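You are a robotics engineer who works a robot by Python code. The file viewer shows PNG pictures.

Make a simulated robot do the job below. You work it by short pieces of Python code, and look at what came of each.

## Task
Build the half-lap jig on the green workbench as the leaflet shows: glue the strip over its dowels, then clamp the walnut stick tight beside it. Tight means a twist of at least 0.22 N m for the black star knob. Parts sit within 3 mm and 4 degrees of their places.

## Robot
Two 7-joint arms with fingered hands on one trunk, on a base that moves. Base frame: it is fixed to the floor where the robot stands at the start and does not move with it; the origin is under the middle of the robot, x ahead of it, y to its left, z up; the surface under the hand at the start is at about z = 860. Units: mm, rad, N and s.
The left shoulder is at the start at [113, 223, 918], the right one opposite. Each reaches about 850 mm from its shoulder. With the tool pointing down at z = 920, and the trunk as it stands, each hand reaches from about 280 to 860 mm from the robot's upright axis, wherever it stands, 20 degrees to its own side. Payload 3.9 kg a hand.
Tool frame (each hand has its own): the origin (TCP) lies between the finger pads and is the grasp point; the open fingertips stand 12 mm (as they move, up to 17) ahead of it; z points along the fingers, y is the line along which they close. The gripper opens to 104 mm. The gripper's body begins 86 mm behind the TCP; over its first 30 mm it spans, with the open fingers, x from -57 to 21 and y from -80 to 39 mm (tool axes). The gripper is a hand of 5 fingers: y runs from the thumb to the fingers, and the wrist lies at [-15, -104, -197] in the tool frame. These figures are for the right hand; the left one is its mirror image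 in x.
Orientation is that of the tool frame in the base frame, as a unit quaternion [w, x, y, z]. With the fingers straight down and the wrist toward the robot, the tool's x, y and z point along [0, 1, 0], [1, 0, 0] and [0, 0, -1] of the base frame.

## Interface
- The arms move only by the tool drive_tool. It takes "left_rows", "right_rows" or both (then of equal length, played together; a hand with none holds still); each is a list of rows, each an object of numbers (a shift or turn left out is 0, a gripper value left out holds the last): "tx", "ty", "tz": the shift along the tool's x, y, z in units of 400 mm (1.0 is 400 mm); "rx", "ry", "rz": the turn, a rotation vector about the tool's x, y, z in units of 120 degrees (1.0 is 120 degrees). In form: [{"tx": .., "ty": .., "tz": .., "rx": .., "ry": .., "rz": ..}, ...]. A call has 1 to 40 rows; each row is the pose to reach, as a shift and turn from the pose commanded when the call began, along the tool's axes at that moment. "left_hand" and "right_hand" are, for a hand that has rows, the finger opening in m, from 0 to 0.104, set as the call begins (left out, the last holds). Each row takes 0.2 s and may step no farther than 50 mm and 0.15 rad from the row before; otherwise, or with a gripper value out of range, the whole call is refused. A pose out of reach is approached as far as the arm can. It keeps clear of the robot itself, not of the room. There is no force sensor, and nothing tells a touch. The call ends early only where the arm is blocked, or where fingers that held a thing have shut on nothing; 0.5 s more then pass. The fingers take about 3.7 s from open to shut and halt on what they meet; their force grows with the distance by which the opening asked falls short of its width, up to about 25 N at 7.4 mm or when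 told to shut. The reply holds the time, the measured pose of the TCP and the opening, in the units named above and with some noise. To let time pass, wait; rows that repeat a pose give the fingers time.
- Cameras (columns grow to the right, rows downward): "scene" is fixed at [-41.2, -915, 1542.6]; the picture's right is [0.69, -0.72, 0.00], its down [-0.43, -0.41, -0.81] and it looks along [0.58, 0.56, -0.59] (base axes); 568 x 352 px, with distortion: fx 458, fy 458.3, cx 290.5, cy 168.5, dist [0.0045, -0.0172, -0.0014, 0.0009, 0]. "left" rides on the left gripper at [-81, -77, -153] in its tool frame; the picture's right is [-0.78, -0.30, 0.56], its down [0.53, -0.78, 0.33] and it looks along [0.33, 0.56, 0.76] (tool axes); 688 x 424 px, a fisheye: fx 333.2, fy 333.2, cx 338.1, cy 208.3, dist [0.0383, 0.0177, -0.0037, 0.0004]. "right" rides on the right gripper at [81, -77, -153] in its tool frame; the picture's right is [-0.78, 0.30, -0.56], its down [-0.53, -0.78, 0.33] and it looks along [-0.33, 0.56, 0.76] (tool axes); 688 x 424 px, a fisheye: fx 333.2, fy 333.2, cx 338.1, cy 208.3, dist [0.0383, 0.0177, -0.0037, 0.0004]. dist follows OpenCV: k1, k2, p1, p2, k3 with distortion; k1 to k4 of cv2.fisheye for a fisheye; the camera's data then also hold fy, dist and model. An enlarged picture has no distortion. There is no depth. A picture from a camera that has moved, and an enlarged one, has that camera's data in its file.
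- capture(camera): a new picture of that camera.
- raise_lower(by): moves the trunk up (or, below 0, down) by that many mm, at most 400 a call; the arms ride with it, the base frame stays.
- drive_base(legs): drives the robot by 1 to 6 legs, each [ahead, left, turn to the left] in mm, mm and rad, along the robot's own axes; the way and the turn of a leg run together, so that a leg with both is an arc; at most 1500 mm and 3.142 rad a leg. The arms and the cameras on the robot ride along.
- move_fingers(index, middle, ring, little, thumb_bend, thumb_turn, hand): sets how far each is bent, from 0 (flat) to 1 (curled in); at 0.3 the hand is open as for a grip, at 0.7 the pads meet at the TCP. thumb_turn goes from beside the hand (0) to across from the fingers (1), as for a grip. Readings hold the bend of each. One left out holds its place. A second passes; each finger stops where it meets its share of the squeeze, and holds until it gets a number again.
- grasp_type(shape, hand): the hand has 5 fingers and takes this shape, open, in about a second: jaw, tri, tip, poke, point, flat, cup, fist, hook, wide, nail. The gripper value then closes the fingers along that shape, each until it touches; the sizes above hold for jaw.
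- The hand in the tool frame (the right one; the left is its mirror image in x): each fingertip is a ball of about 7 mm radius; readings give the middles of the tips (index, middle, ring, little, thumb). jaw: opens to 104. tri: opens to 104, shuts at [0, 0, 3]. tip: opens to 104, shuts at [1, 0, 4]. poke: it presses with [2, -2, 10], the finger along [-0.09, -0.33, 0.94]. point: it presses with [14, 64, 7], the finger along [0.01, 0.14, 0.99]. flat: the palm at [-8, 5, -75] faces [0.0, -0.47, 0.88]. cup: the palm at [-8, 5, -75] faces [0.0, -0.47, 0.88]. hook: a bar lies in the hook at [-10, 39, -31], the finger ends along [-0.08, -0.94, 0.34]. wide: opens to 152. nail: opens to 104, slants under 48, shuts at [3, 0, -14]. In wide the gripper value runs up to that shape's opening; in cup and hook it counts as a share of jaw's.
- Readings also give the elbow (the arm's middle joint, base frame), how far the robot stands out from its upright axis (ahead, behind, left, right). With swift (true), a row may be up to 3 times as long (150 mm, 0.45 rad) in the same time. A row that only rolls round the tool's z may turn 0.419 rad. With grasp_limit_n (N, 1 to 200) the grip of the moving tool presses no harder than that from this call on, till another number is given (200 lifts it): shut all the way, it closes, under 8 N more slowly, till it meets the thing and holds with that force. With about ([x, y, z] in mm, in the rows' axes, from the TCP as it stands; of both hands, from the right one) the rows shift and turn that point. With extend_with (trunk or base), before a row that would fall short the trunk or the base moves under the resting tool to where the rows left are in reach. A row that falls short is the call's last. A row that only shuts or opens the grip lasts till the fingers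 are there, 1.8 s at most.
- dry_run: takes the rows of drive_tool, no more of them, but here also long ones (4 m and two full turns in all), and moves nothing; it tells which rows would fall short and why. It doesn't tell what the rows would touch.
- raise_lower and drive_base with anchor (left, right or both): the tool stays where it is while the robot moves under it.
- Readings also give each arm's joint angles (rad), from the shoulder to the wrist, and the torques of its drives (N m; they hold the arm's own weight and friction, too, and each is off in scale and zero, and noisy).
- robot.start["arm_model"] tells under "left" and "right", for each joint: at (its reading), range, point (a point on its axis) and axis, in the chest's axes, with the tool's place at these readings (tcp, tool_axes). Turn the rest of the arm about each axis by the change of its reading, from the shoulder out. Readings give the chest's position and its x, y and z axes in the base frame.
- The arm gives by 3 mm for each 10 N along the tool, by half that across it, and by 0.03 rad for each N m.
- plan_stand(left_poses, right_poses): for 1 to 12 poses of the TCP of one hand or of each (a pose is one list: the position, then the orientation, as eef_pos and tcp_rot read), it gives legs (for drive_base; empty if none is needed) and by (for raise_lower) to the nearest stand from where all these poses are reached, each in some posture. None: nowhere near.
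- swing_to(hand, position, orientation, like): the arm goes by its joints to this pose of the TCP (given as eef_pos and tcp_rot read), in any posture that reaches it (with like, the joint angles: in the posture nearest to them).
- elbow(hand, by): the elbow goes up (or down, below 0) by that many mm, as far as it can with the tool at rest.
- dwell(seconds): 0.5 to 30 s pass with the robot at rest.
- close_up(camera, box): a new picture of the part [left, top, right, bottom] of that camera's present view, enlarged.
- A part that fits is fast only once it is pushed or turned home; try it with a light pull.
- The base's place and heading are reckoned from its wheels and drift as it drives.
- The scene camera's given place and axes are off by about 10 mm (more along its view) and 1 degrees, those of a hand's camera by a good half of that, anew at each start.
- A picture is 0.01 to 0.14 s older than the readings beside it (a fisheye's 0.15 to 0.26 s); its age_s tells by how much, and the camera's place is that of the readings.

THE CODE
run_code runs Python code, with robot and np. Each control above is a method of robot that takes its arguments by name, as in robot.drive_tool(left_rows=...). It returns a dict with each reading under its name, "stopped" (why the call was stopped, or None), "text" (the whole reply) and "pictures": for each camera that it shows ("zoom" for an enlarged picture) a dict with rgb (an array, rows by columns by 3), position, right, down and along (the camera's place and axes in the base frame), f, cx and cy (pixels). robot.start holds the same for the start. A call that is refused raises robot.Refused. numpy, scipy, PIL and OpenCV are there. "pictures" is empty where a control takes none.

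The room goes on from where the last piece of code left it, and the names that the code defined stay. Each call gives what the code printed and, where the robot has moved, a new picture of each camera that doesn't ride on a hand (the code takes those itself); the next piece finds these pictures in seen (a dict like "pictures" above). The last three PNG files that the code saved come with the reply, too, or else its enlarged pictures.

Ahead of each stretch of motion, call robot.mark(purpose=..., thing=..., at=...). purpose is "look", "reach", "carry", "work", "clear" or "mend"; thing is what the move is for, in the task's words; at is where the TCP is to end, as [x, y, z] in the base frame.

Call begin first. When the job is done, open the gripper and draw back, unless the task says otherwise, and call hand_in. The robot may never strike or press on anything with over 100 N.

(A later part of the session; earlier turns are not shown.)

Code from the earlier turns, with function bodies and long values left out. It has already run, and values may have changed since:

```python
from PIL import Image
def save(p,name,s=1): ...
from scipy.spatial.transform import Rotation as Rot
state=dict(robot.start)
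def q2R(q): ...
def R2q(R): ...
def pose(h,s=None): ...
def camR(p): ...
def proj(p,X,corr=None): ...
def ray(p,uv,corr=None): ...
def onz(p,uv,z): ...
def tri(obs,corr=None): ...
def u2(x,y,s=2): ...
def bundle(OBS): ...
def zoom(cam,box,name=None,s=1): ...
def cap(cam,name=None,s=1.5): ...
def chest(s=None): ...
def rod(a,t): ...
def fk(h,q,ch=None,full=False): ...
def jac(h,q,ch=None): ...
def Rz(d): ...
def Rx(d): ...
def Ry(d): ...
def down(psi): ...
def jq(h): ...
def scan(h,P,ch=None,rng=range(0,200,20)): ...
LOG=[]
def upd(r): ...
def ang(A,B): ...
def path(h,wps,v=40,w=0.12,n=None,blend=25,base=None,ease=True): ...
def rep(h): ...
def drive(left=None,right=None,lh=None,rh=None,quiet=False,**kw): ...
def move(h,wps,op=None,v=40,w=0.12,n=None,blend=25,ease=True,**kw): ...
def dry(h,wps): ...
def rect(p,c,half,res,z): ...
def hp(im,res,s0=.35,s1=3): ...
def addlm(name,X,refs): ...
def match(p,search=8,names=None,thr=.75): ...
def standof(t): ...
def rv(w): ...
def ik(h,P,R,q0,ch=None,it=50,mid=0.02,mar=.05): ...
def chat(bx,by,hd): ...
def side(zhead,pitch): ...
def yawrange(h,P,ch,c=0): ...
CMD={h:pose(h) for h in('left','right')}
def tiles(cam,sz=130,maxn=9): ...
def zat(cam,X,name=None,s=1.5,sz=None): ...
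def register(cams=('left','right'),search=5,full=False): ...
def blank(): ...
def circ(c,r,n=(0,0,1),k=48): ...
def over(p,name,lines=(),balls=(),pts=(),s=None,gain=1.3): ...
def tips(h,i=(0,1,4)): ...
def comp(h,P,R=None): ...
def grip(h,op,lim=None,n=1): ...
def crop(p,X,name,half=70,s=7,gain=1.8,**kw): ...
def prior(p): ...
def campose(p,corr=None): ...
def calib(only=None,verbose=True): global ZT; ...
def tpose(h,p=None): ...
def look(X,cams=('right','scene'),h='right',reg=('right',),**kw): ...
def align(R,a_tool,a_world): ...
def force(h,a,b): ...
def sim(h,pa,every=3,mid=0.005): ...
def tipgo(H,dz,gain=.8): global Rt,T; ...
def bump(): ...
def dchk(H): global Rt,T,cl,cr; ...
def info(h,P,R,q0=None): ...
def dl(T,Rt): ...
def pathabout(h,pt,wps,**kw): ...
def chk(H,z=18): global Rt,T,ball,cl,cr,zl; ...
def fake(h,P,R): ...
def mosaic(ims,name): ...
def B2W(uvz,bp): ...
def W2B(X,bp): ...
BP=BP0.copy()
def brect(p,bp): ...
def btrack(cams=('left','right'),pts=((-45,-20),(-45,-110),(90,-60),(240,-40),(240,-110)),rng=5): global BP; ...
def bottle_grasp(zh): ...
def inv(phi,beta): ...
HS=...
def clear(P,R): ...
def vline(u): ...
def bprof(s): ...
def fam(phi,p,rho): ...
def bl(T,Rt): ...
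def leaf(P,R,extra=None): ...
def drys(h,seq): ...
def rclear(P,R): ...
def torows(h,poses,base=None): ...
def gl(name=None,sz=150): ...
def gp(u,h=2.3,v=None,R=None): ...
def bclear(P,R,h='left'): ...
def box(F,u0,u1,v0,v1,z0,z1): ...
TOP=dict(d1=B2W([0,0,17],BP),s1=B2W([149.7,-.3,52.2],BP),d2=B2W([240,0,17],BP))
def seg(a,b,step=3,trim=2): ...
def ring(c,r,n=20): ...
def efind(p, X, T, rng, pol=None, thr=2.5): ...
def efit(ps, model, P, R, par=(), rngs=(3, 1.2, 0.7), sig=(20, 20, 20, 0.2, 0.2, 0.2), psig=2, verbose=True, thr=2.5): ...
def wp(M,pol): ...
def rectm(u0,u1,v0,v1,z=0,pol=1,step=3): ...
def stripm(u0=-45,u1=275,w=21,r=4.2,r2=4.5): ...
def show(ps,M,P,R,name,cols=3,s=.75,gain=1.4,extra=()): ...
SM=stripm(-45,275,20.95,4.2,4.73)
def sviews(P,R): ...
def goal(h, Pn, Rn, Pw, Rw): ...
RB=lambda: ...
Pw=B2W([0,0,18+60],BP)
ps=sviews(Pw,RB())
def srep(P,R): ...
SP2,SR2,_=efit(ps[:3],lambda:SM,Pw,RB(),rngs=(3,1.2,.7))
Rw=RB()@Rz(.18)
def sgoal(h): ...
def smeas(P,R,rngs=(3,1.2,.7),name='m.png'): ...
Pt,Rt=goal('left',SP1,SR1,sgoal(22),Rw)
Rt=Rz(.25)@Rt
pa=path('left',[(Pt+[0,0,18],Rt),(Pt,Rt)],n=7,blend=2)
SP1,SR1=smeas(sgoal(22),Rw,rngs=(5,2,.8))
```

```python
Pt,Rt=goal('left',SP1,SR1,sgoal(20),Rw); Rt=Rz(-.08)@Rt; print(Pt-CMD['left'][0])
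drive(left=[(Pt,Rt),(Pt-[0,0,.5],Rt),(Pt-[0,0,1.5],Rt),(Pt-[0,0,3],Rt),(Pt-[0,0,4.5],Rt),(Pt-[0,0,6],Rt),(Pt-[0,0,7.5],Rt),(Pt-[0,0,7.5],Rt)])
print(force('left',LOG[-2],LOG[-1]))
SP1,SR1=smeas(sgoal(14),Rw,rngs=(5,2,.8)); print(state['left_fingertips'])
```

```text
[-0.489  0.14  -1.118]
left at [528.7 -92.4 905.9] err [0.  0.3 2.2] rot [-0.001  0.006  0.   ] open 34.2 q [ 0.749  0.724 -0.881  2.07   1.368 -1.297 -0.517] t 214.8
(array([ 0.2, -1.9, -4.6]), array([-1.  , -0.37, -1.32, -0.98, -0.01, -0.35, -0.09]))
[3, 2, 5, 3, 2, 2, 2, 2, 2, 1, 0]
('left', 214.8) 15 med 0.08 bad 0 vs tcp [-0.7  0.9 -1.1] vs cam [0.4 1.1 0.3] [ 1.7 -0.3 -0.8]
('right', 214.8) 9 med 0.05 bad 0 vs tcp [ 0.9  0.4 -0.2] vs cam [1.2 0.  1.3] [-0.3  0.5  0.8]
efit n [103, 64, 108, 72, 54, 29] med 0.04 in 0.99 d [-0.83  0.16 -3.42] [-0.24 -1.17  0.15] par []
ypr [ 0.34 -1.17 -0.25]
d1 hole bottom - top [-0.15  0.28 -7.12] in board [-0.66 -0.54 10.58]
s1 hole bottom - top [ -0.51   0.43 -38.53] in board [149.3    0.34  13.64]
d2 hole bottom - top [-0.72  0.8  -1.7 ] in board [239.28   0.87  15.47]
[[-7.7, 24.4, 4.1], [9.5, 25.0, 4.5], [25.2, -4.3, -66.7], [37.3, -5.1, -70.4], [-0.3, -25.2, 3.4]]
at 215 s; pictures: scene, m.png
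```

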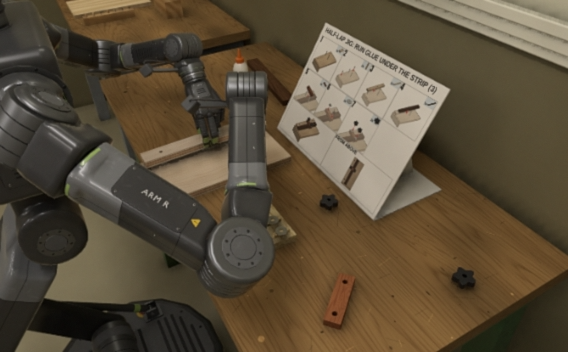

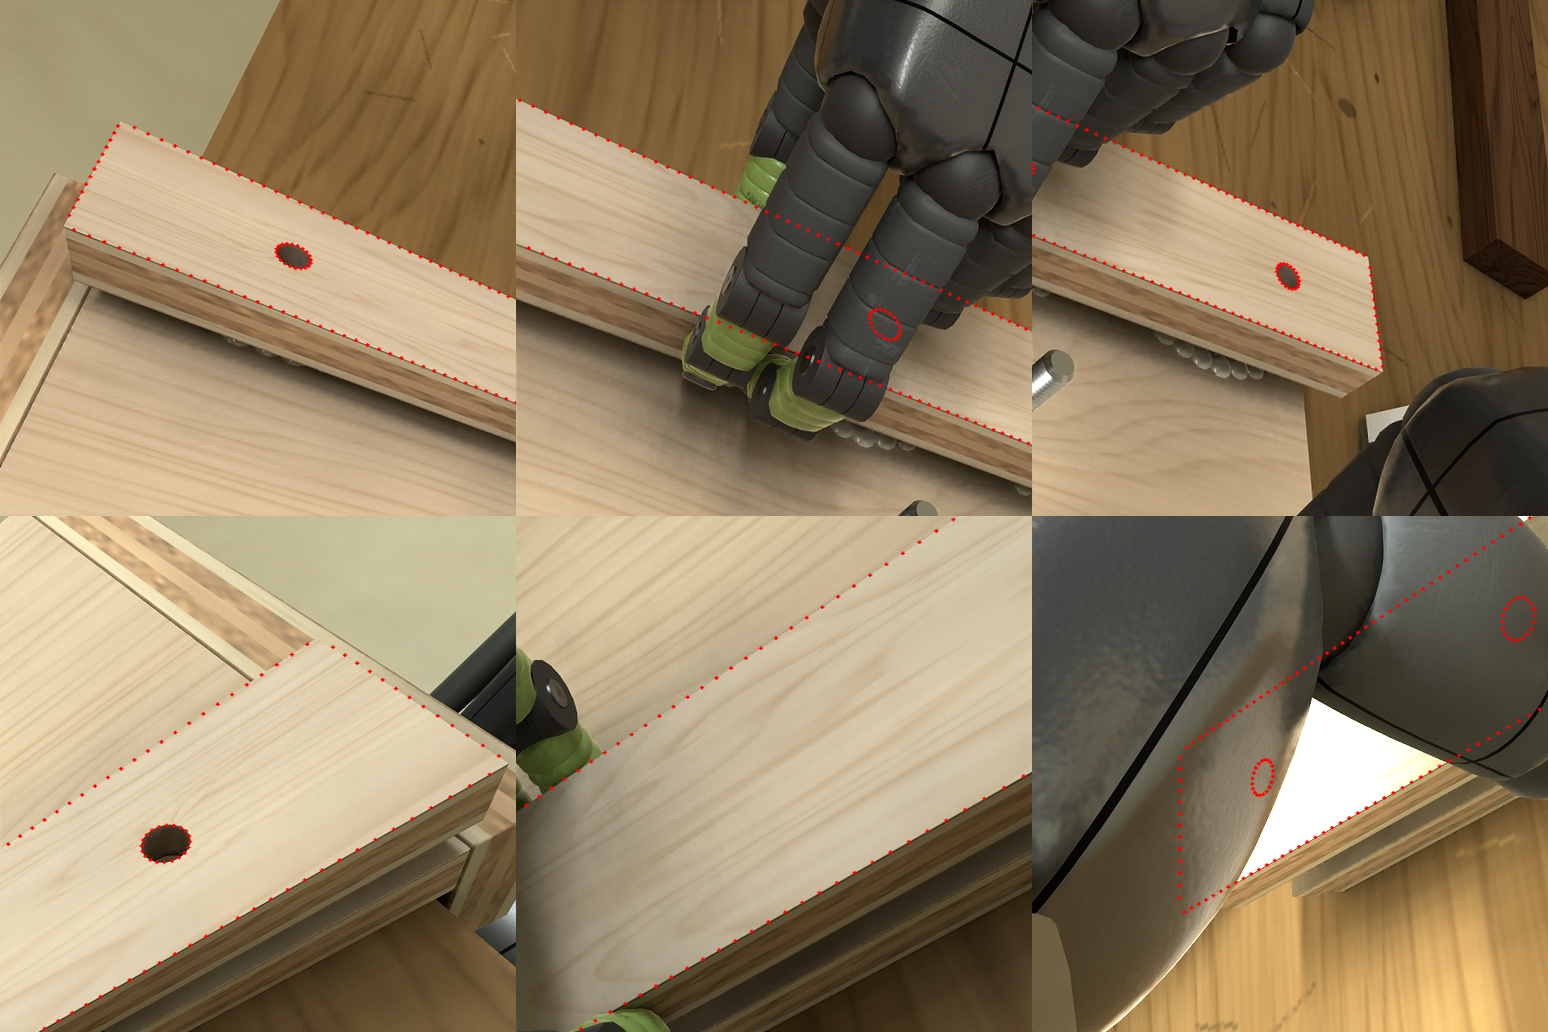

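```python
P0,R0=CMD['left']; eu=RB()[:,0]; ev=RB()[:,1]
Rt=rv(ev*np.radians(.9))@Rz(-.35)@R0; Pt=P0+eu*.9-ev*.5
robot.mark(purpose='work',thing='strip',at=[float(v) for v in Pt-[0,0,5]])
drive(left=[(Pt,Rt),(Pt-[0,0,1],Rt),(Pt-[0,0,2.5],Rt),(Pt-[0,0,4],Rt),(Pt-[0,0,5],Rt),(Pt-[0,0,5],Rt)])
print(force('left',LOG[-3],LOG[-1]))
SP1,SR1=smeas(sgoal(10),Rw,rngs=(5,2,.8)); print(state['left_fingertips'])
```

```text
left at [527.8 -94.  899.7] err [-1.6 -0.5  1. ] rot [ 0.003 -0.002 -0.002] open 34.3 q [ 0.749  0.714 -0.89   2.049  1.37  -1.299 -0.532] t 216.1
(array([-0.5, -1.6, -1. ]), array([-0.18, -0.69, -0.48,  0.06,  0.02,  0.07,  0.05]))
[7, 13, 0, 7, 8, 2, 2, 2, 2, 2, 1, 0]
('left', 216.1) 37 med 0.07 bad 0 vs tcp [1.1 1.4 0.3] vs cam [-0.2  0.7  1. ] [ 0.1 -1.4 -0. ]
('right', 216.1) 9 med 0.06 bad 0 vs tcp [ 0.8  0.4 -0.2] vs cam [1.1 0.1 1.4] [-0.3  0.4  1. ]
efit n [103, 66, 105, 74, 50, 34] med 0.04 in 0.97 d [ 0.33 -0.02 -1.38] [-0.01  0.37 -0.09] par []
ypr [ 0.09  0.37 -0.01]
d1 hole bottom - top [ 0.53  0.18 -9.08] in board [ 0.01 -0.65  8.62]
s1 hole bottom - top [  0.2   -0.32 -44.51] in board [150.01  -0.41   7.65]
d2 hole bottom - top [  0.01  -0.34 -10.1 ] in board [240.01  -0.26   7.07]
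[[-7.7, 24.4, 4.1], [9.5, 25.0, 4.5], [25.2, -4.3, -66.7], [37.3, -5.1, -70.4], [-0.4, -27.1, 2.8]]
at 216 s; pictures: scene, m.png
```

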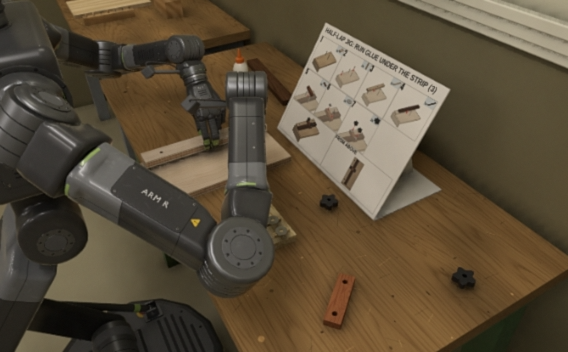

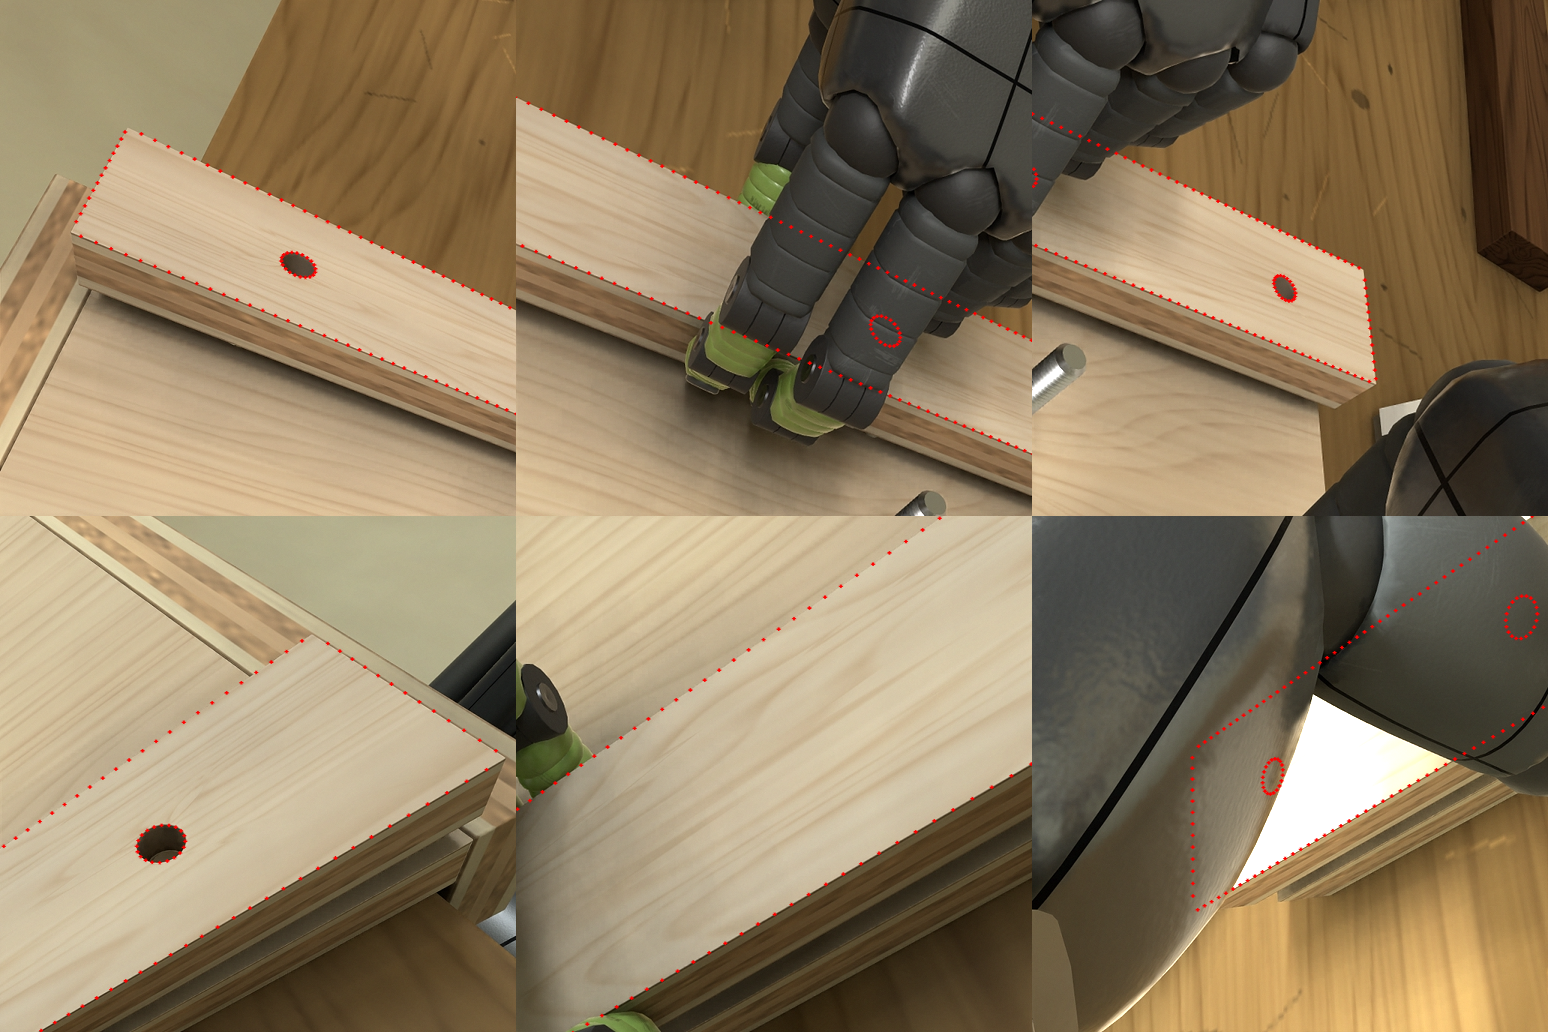

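```python
Pt,Rt=CMD['left']; Rt=rv(ev*np.radians(-.3))@Rt
drive(left=[(Pt-[0,0,d],Rt) for d in(1.5,3.5,5.5,7.5,9,9)])
print(force('left',LOG[-4],LOG[-1]))
SP1,SR1=smeas(sgoal(4),Rw,rngs=(5,2,.8)); print(state['left_fingertips'])
```

```text
left at [528.2 -93.7 891.1] err [-1.2 -0.2  1.4] rot [ 0.003  0.001 -0.004] open 34.3 q [ 0.735  0.714 -0.895  2.039  1.36  -1.285 -0.548] t 217.4
(array([-0.3, -0.9, -5.8]), array([-2.25,  0.27, -1.36, -0.75, -0.5 , -0.24, -0.09]))
[7, 8, 4, 8, 4, 2, 2, 2, 2, 2, 1, 0]
('left', 217.4) 33 med 0.08 bad 0 vs tcp [1.1 0.8 2.2] vs cam [-0.2 -0.2  2.2] [ 1.4 -0.4 -0. ]
('right', 217.4) 9 med 0.06 bad 0 vs tcp [-0.3 -0.1  0.5] vs cam [-0.9  0.4  0.6] [-0.4  1.2  1. ]
efit n [103, 66, 104, 76, 53, 39] med 0.03 in 0.94 d [ 0.38 -0.12 -1.78] [-0.09  0.43 -0.06] par []
ypr [ 0.12  0.43 -0.09]
d1 hole bottom - top [  0.56   0.06 -15.48] in board [ 0.05 -0.77  2.22]
s1 hole bottom - top [  0.23  -0.37 -51.07] in board [150.04  -0.46   1.1 ]
d2 hole bottom - top [  0.04  -0.35 -16.75] in board [240.04  -0.27   0.42]
[[-7.7, 24.4, 4.1], [9.5, 25.0, 4.5], [25.2, -4.3, -66.7], [37.3, -5.1, -70.4], [-0.4, -27.1, 2.8]]
at 217 s; pictures: scene, m.png
```

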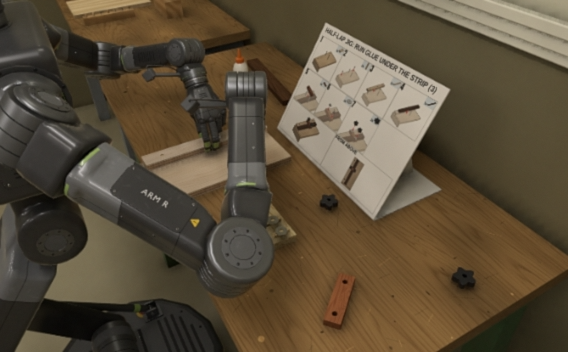

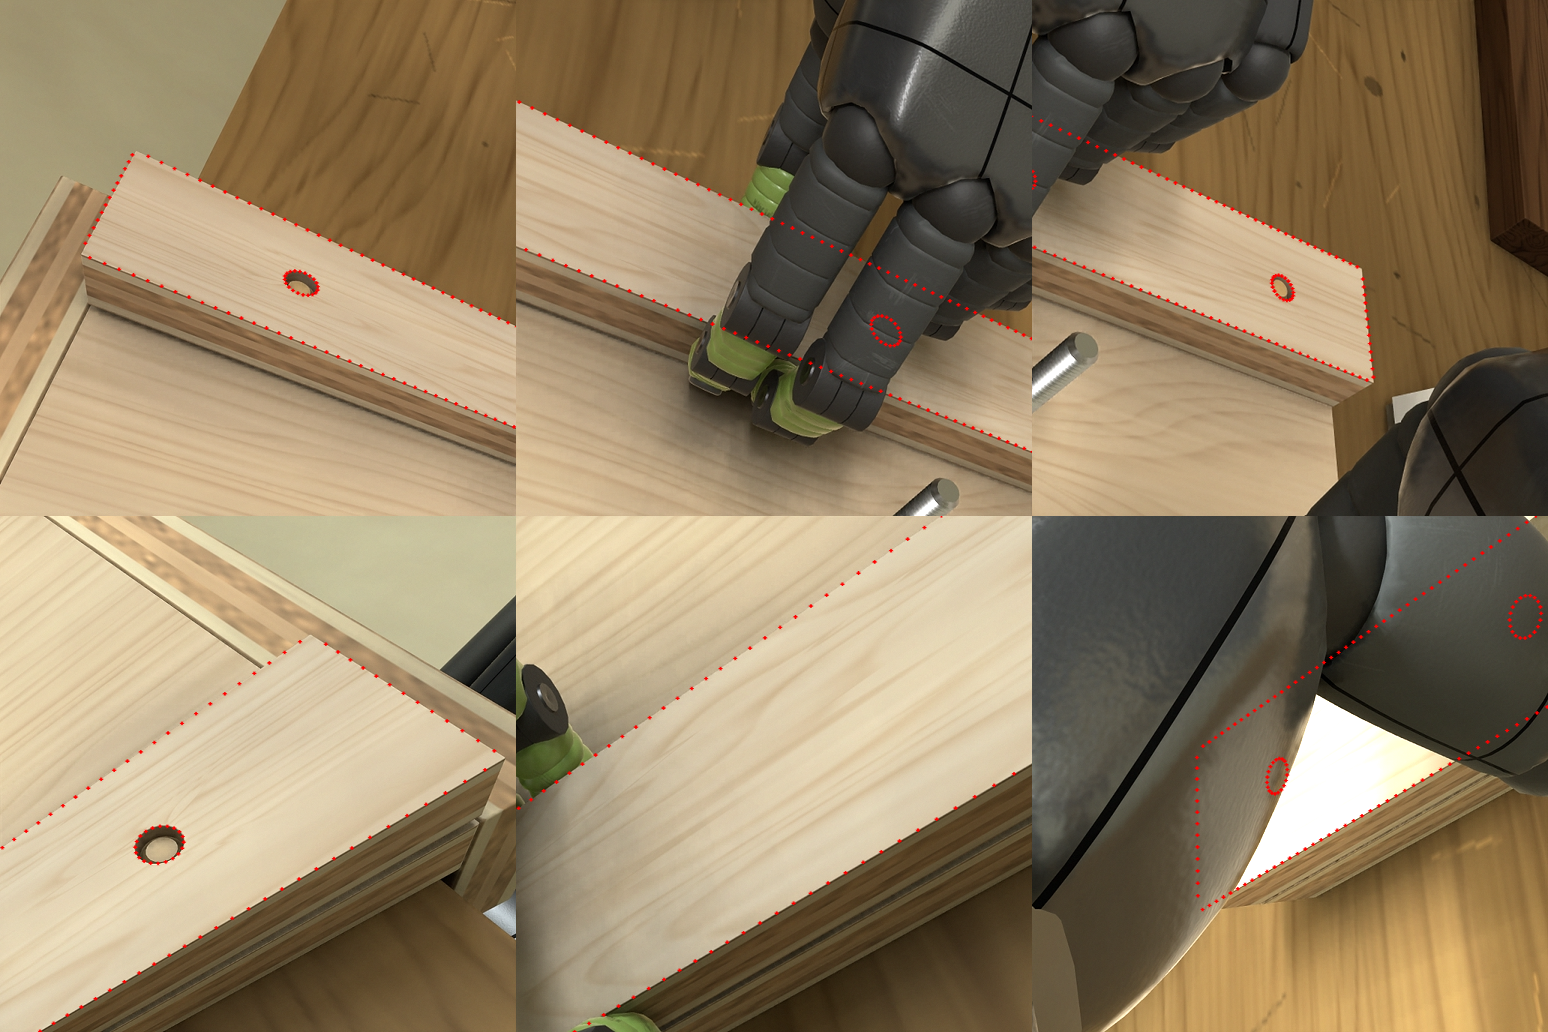

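```python
Pt,Rt=CMD['left']; Rt=rv(ev*np.radians(-1.0))@Rt
drive(left=[(Pt-[0,0,d],Rt) for d in(1.5,3.5,5.5,7,7,7)])
print(force('left',LOG[-5],LOG[-1]))
SP1,SR1=smeas(sgoal(1),Rw,rngs=(3,1.5,.8)); print(state['left_fingertips'],tpose('left')[0])
```

```text
left at [529.3 -93.1 890.7] err [-0.1  0.4  8. ] rot [-0.002 -0.005  0.001] open 35.2 q [ 0.724  0.717 -0.897  2.049  1.337 -1.265 -0.552] t 218.7
(array([  0.5,  -4.9, -16.1]), array([-4.51, -0.05, -4.54, -2.61, -1.18, -0.52, -0.13]))
[6, 9, 5, 8, 5, 2, 2, 2, 2, 2, 1, 0]
('left', 218.7) 35 med 0.09 bad 0 vs tcp [-0.2 -0.2 -0.3] vs cam [ 0.1 -0.6  0.8] [-1.5 -0.7  0.3]
('right', 218.7) 9 med 0.06 bad 0 vs tcp [-0.7  1.8 -1.1] vs cam [-0.6 -1.1  1.3] [-0.2  1.6  0.3]
efit n [103, 70, 107, 73, 53, 39] med 0.04 in 0.98 d [ 0.44  0.19 -0.79] [-0.01 -0.   -0.14] par []
ypr [ 0.04 -0.   -0.01]
d1 hole bottom - top [  0.76   0.39 -17.5 ] in board [ 0.24 -0.43  0.21]
s1 hole bottom - top [  0.43  -0.25 -51.96] in board [150.24  -0.34   0.21]
d2 hole bottom - top [  0.24  -0.36 -16.96] in board [240.24  -0.28   0.21]
[[-7.9, 23.7, 4.2], [8.8, 24.0, 3.4], [25.2, -4.3, -66.7], [37.3, -5.1, -70.4], [-0.4, -27.1, 2.8]] [529.067 -93.34  890.445]
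at 219 s; pictures: scene, m.png
```

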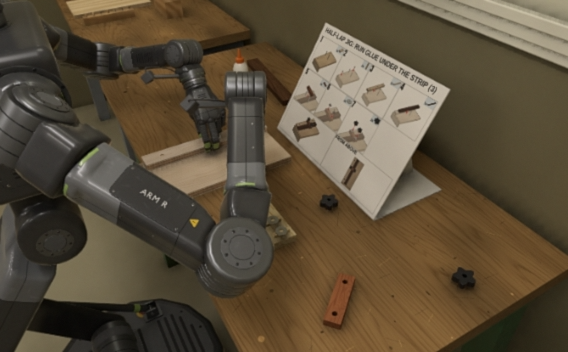

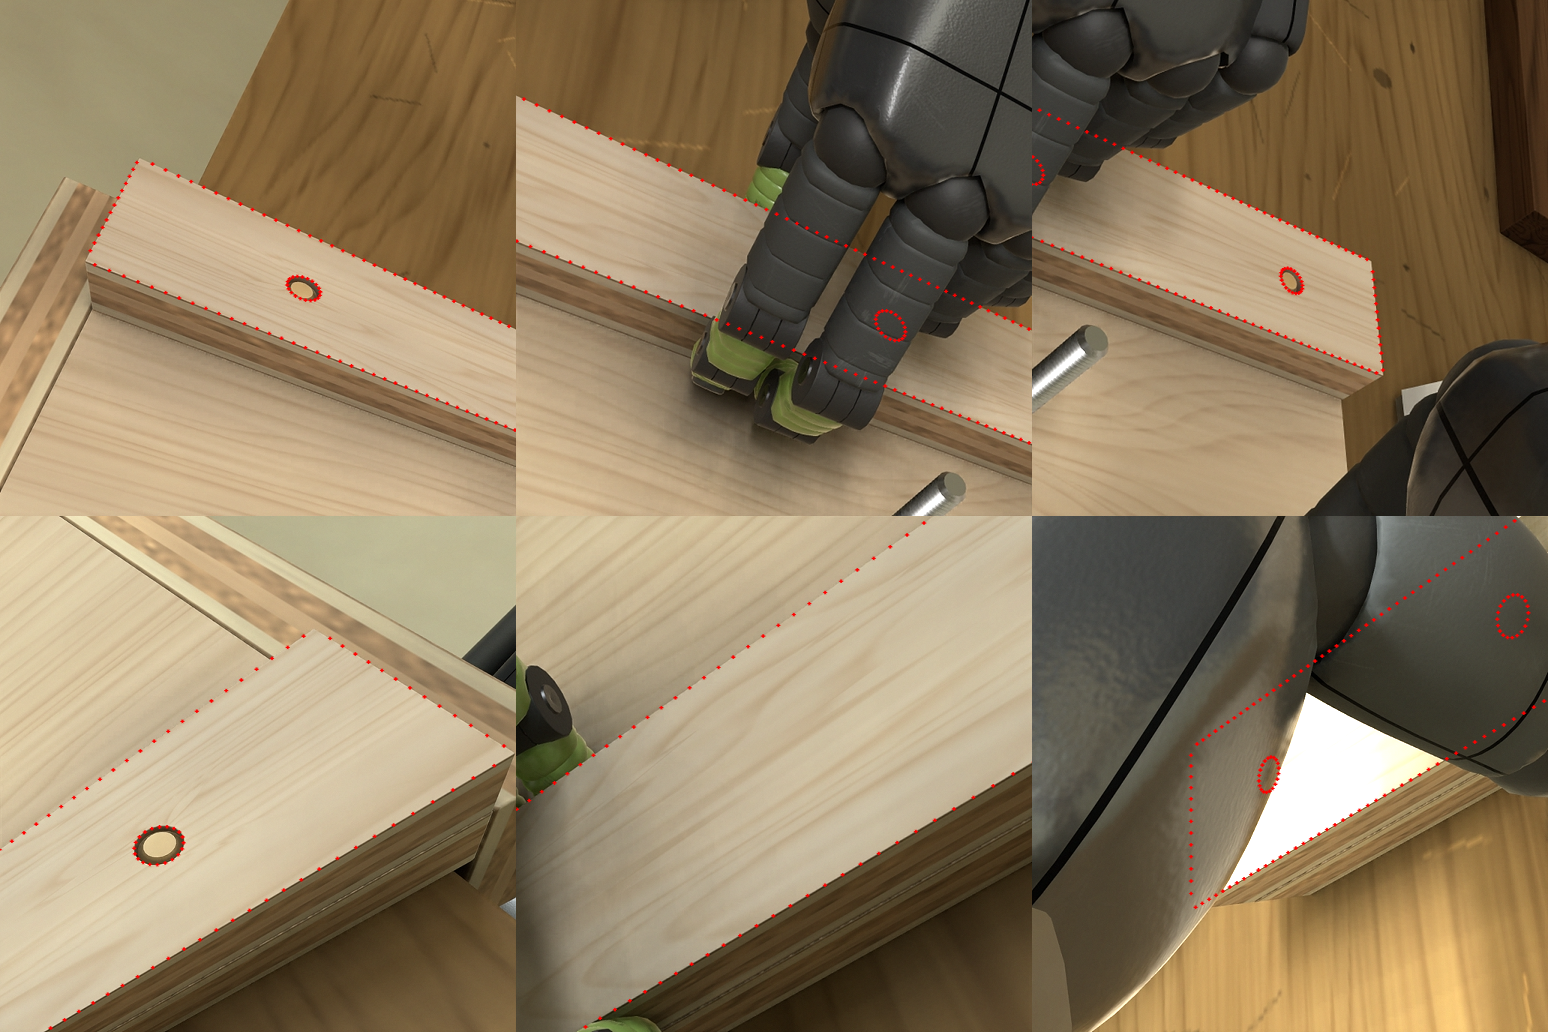

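```python
Pt,Rt=CMD['left']; Rt=rv(ev*np.radians(.5))@Rt
drive(left=[(Pt+[0,0,d],Rt) for d in(3,6,9,11,12.5,12.5,12.5)])
print(force('left',LOG[-6],LOG[-1]))
SP1,SR1=smeas(sgoal(1),Rw,rngs=(3,1.5,.8)); print(state['left_fingertips'],tpose('left')[0])
a=zat('left',B2W([-10,21,0],BP),sz=110); b=zat('right',B2W([250,-21,0],BP),sz=110); Image.fromarray(np.hstack([over(a,None,s=1.1),over(b,None,s=1.1)])).save('z1.png')
```

```text
left at [529.1 -94.6 894.1] err [-0.3 -1.1 -1.1] rot [0.    0.002 0.002] open 34.4 q [ 0.731  0.721 -0.89   2.053  1.354 -1.278 -0.543] t 220.2
(array([ 0.6, -2.2,  2.9]), array([ 1.54, -1.26,  1.04,  0.37,  0.18,  0.32,  0.12]))
[8, 11, 5, 8, 6, 2, 2, 2, 2, 2, 1, 0]
('left', 220.2) 40 med 0.09 bad 0 vs tcp [ 0.4  2.1 -0. ] vs cam [ 0.6 -0.6  0.4] [-2.1 -0.9 -0.5]
('right', 220.2) 9 med 0.05 bad 0 vs tcp [-1.   1.1 -0.3] vs cam [-1.  -0.7  0.8] [-0.1  0.9  0.8]
efit n [102, 66, 106, 75, 52, 30] med 0.04 in 0.99 d [0.76 0.81 1.66] [ 0.94  0.01 -0.24] par []
ypr [-0.06  0.01  0.94]
d1 hole bottom - top [  1.08   1.31 -15.05] in board [0.56 0.49 2.66]
s1 hole bottom - top [  0.75   0.42 -49.53] in board [150.56   0.33   2.63]
d2 hole bottom - top [  0.56   0.15 -14.55] in board [240.56   0.23   2.62]
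[[-7.9, 23.7, 4.2], [8.8, 24.0, 3.4], [25.2, -4.3, -66.7], [37.3, -5.1, -70.4], [-0.4, -27.1, 2.8]] [529.468 -92.518 894.064]
at 220 s; pictures: scene, m.png, z1.png
```

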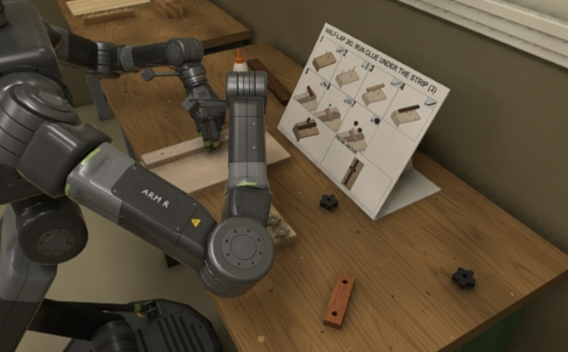

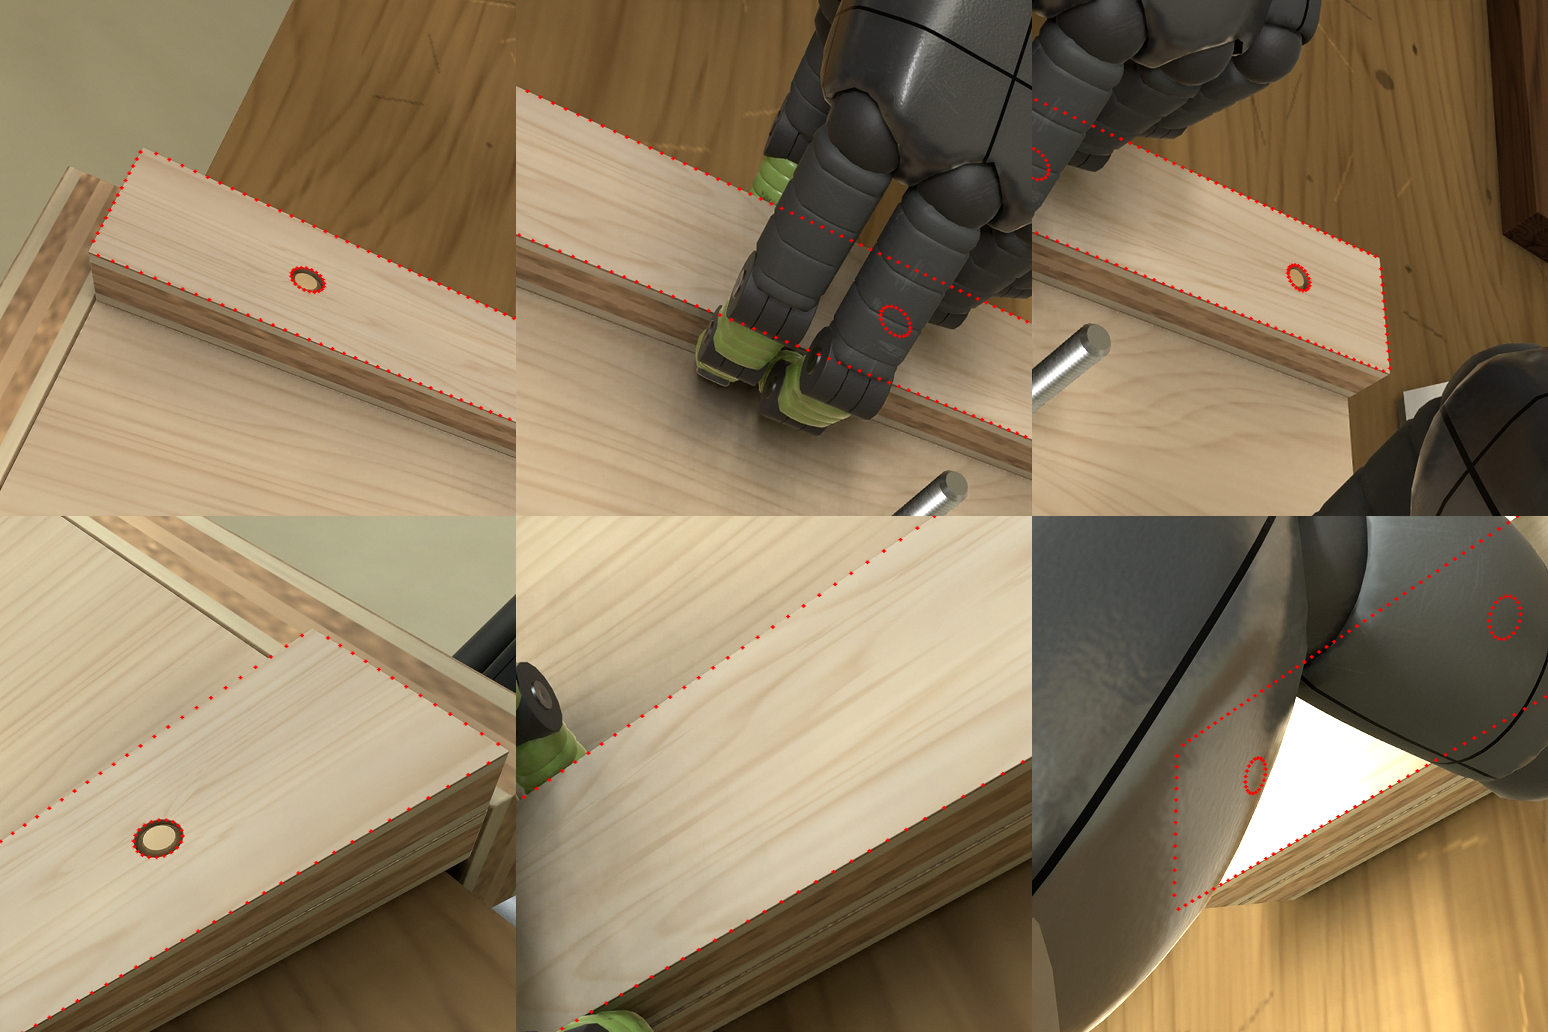

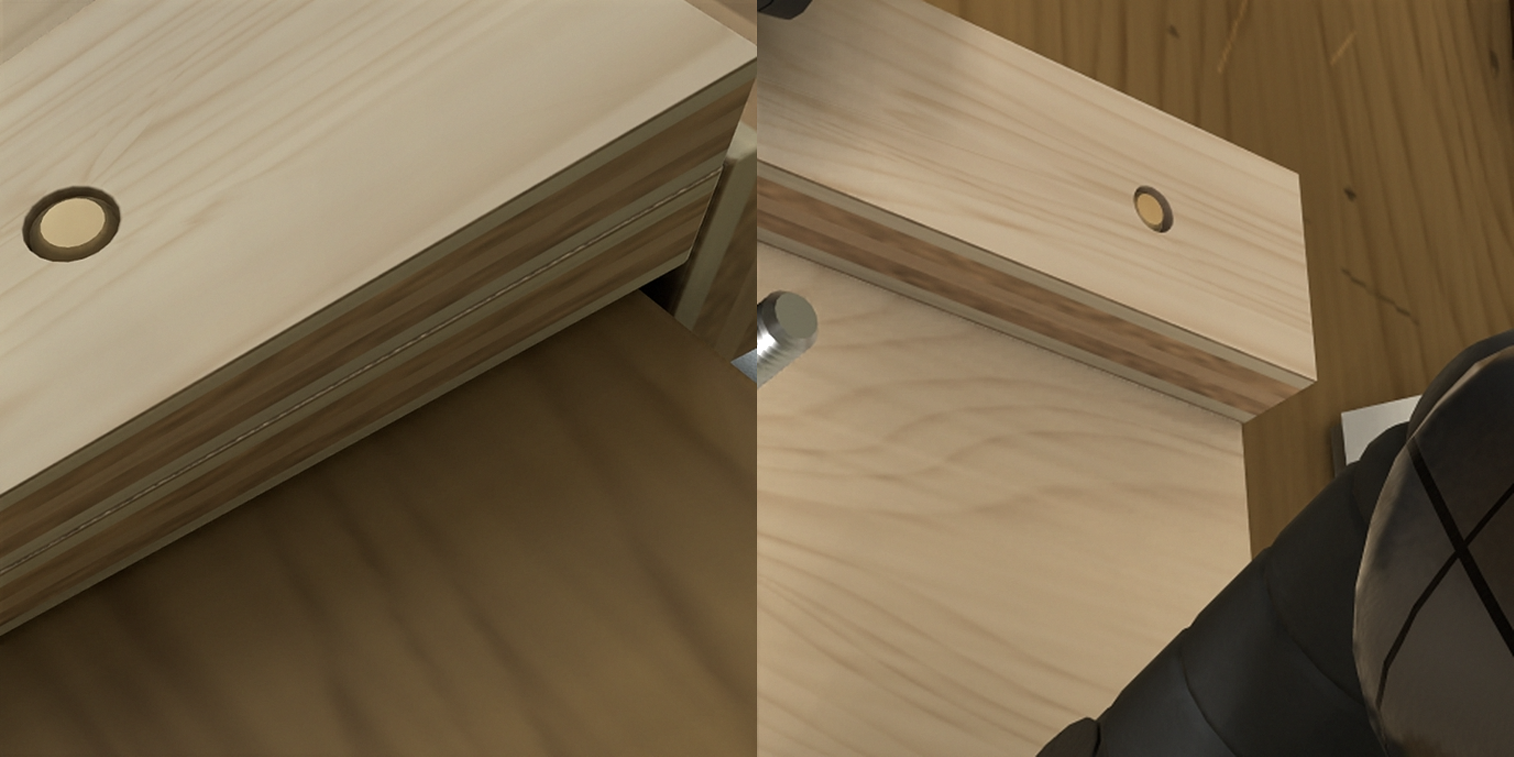

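```python
Pt,Rt=CMD['left']
drive(left=[(Pt-[0,0,d],Rt) for d in(1.5,3.5,5.5)])
robot.mark(purpose='clear',thing='strip',at=[float(v) for v in Pt+[0,0,70]])
grip('left',60)
V=register(); btrack()
KV=[zat('right',X,sz=130) for X in([835,-60,875],[900,60,875],[950,190,875])]+[zat('scene',X,sz=95) for X in([850,-30,875],[940,150,875])]
show(KV,np.zeros((1,7)),np.array([905,60,878.]),np.eye(3),'m.png',gain=1.7)
```

```text
left at [528.4 -94.1 890.2] err [-1.  -0.6  0.5] rot [-0.006  0.001  0.002] open 33.9 q [ 0.726  0.719 -0.892  2.046  1.351 -1.269 -0.552] t 221.1
left at [528.9 -94.6 890.2] err [-0.5 -1.1  0.5] rot [-0.004  0.001  0.002] open 60.6 q [ 0.723  0.719 -0.894  2.044  1.347 -1.269 -0.553] t 223.6
[[-9.6, 37.3, 3.7], [8.4, 37.0, 4.0], [24.5, -7.9, -53.9], [37.1, -8.7, -61.9], [0.6, -37.5, 3.5]]
[9, 13, 5, 8, 8, 2, 2, 2, 2, 2, 1, 0]
('left', 223.6) 45 med 0.07 bad 0 vs tcp [ 0.3  1.9 -0.4] vs cam [ 0.5 -0.2  0.5] [-0.  -0.2 -0.1]
('right', 223.6) 9 med 0.06 bad 0 vs tcp [ 0.8  1.  -0.9] vs cam [-1.1 -1.4  1. ] [-0.3  0.6  1.2]
board [421.638 -56.863] -17.658219000027785 moved [ 0.408  0.603 -0.723] score 0.4197481870651245 10
at 224 s; pictures: scene, m.png
```

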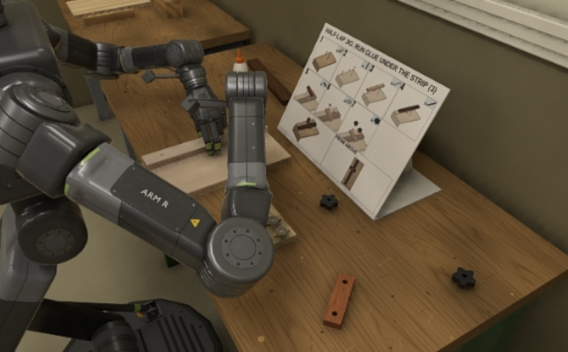

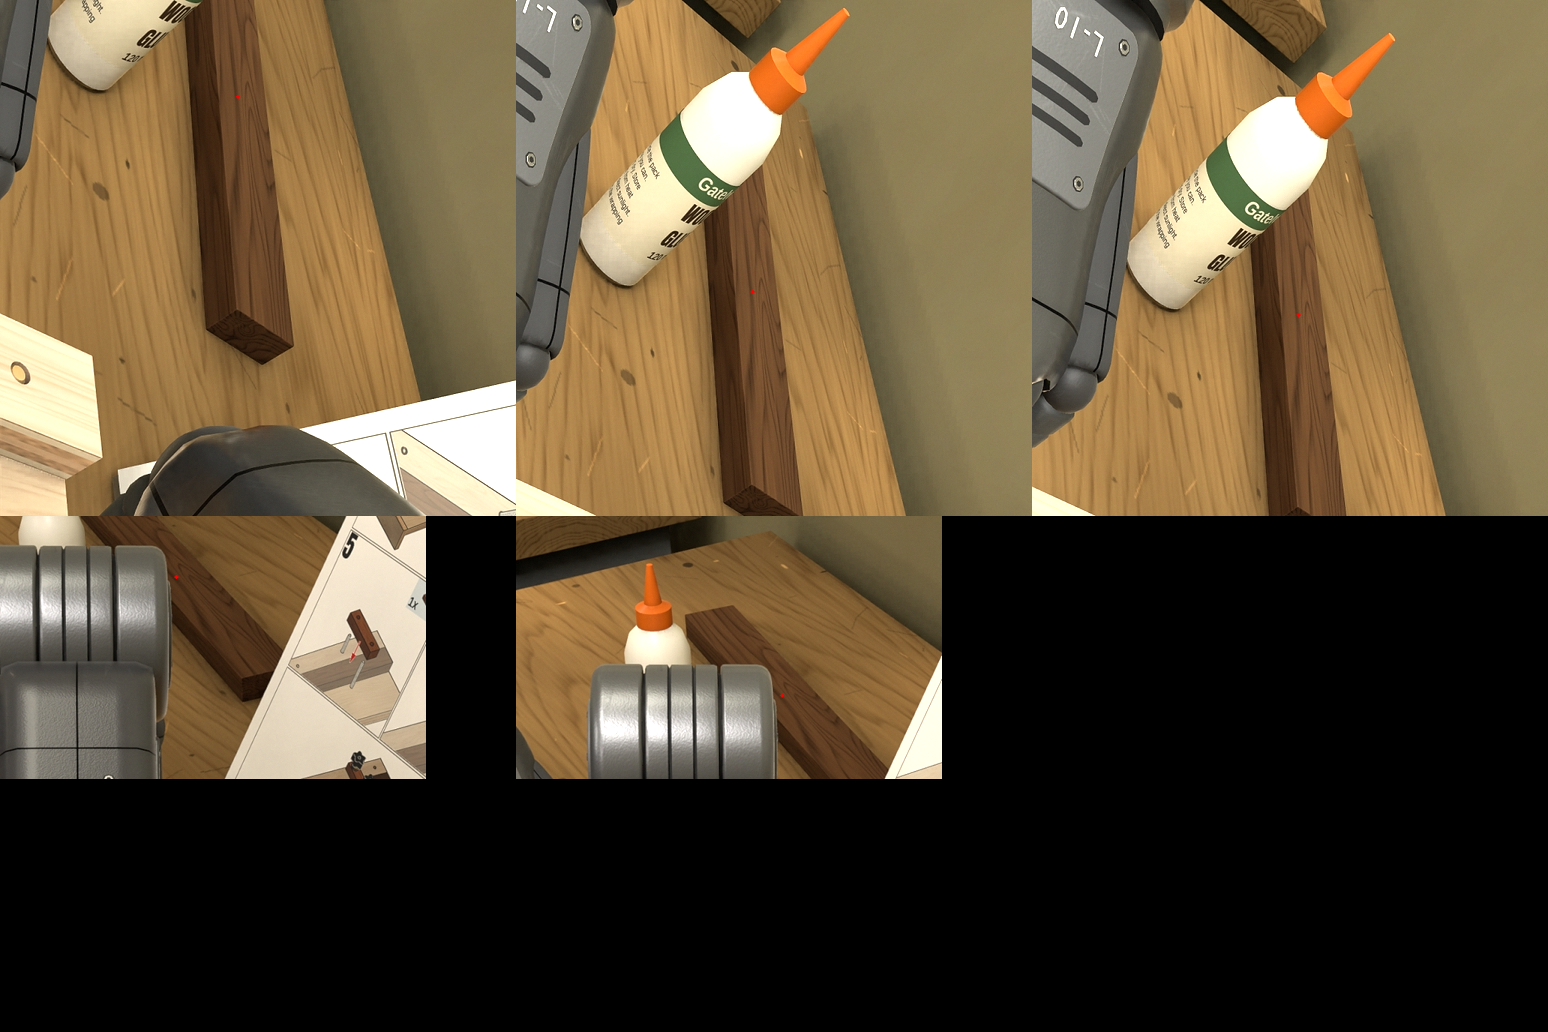

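```python
for uv,z in(((237,310),878),((293,346),878),((206,328),860),((263,364),860)): print(onz(KV[0],u2(*uv,.75),z))
for uv in((685-516,614-516),(733-516,605-516)): print(onz(KV[4],u2(*uv,.75),878))
a=(onz(KV[0],u2(237,310,.75),878)+onz(KV[0],u2(293,346,.75),878))/2; b=(onz(KV[4],u2(169,98,.75),878)+onz(KV[4],u2(217,89,.75),878))/2
print(np.linalg.norm(b-a),(a+b)/2,np.degrees(np.arctan2(*(b-a)[[1,0]])))
def stickm(l=160,w=20,h=18): return np.r_[rectm(-l,l,-w,w,pol=0),wp(seg([-l,w,-h],[l,w,-h]),0),wp(seg([-l,-w,-h],[-l,w,-h]),0)]
KP,KR,kpar=efit(KV,stickm,(a+b)/2,Rz(np.degrees(np.arctan2(*(b-a)[[1,0]]))),(160,20,18),sig=(20,20,.5,.0005,.0005,.1),thr=1.2); print(KP,Rot.from_matrix(KR).as_euler('ZYX',True))
show([KV[0],KV[1],KV[3],KV[4]],stickm(*kpar),KP,KR,'m.png',cols=2,s=1.1,gain=1.8)
```

```text
[827.496 -76.575 878.   ]
[863.484 -91.979 878.   ]
[828.638 -75.121 860.   ]
[865.418 -91.346 860.   ]
[956.211 214.457 878.   ]
[991.581 197.908 878.   ]
317.5765600187872 [909.693  60.953 878.   ] 66.1507242704853
Traceback (most recent call last):
  File "code119", line 6, in <module>
    KP,KR,kpar=efit(KV,stickm,(a+b)/2,Rz(np.degrees(np.arctan2(*(b-a)[[1,0]]))),(160,20,18),sig=(20,20,.5,.0005,.0005,.1),thr=1.2); print(KP,Rot.from_matrix(KR).as_euler('ZYX',True))
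               ~~~~^^^^^^^^^^^^^^^^^^^^^^^^^^^^^^^^^^^^^^^^^^^^^^^^^^^^^^^^^^^^^^^^^^^^^^^^^^^^^^^^^^^^^^^^^^^^^^^^^^^^^^^^^^^^^^^
  File "code107", line 31, in efit
    x=least_squares(g,x,x_scale='jac').x
      ~~~~~~~~~~~~~^^^^^^^^^^^^^^^^^^^
  File "code107", line 30, in g
    e=f(x)/s; return np.r_[np.sign(e)*np.sqrt(np.log1p(e*e)),(x-x0)/sg]
      ~^^^
  File "code107", line 27, in f
    X=W(x)[0]; return np.concatenate([(((proj(p,X[ok])-uv[ok])*n[ok]).sum(1)/sc[ok]) for p,(uv,n,ok,sc) in zip(ps,F) if ok.any()])
                                                ~^^^^
IndexError: boolean index did not match indexed array along axis 0; size of axis is 351 but size of corresponding boolean axis is 357
at 224 s; pictures: none, as the robot has not moved
```

```python
K0=np.r_[rectm(-160,160,-20,20,pol=0),wp(seg([-160,20,-18],[160,20,-18]),0),wp(seg([-160,-20,-18],[-160,20,-18]),0)]
def stickm(l=160,w=20,h=18): return K0*[l/160,w/20,h/18,1,1,1,1]
KP,KR,kpar=efit(KV,stickm,(a+b)/2,Rz(np.degrees(np.arctan2(*(b-a)[[1,0]]))),(160,20,18),sig=(20,20,.5,.0005,.0005,.1),thr=1.2); print(KP,Rot.from_matrix(KR).as_euler('ZYX',True))
show([KV[0],KV[1],KV[3],KV[4]],stickm(*kpar),KP,KR,'m.png',cols=2,s=1.1,gain=1.8)
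print(HS.round())
```

```text
efit n [263, 289, 268, 247, 252] med 0.10 in 0.85 d [ 0.48  0.17 -0.05] [-0.06  0.02  0.02] par [158.94  19.97  17.78]
[909.728  61.465 877.948] [66.171  0.018 -0.057]
[[  -6.   23.    4.    7.]
 [  -8.   35.  -10.   10.]
 [ -10.   44.  -32.   11.]
 [ -12.   30.  -75.   12.]
 [   0.  -30.    3.    8.]
 [   0.  -45.  -15.   12.]
 [  -2.  -50.  -55.   15.]
 [  -3.  -45.  -95.   21.]
 [  17.    0.  -95.   41.]
 [  15.  -45. -125.   42.]
 [  15.  -65. -148.   45.]
 [  15. -104. -197.   62.]
 [ -85.  -83. -161.   22.]
 [  43.   30.  -15.    7.]
 [  48.   45.  -45.   10.]]
at 224 s; pictures: m.png
```

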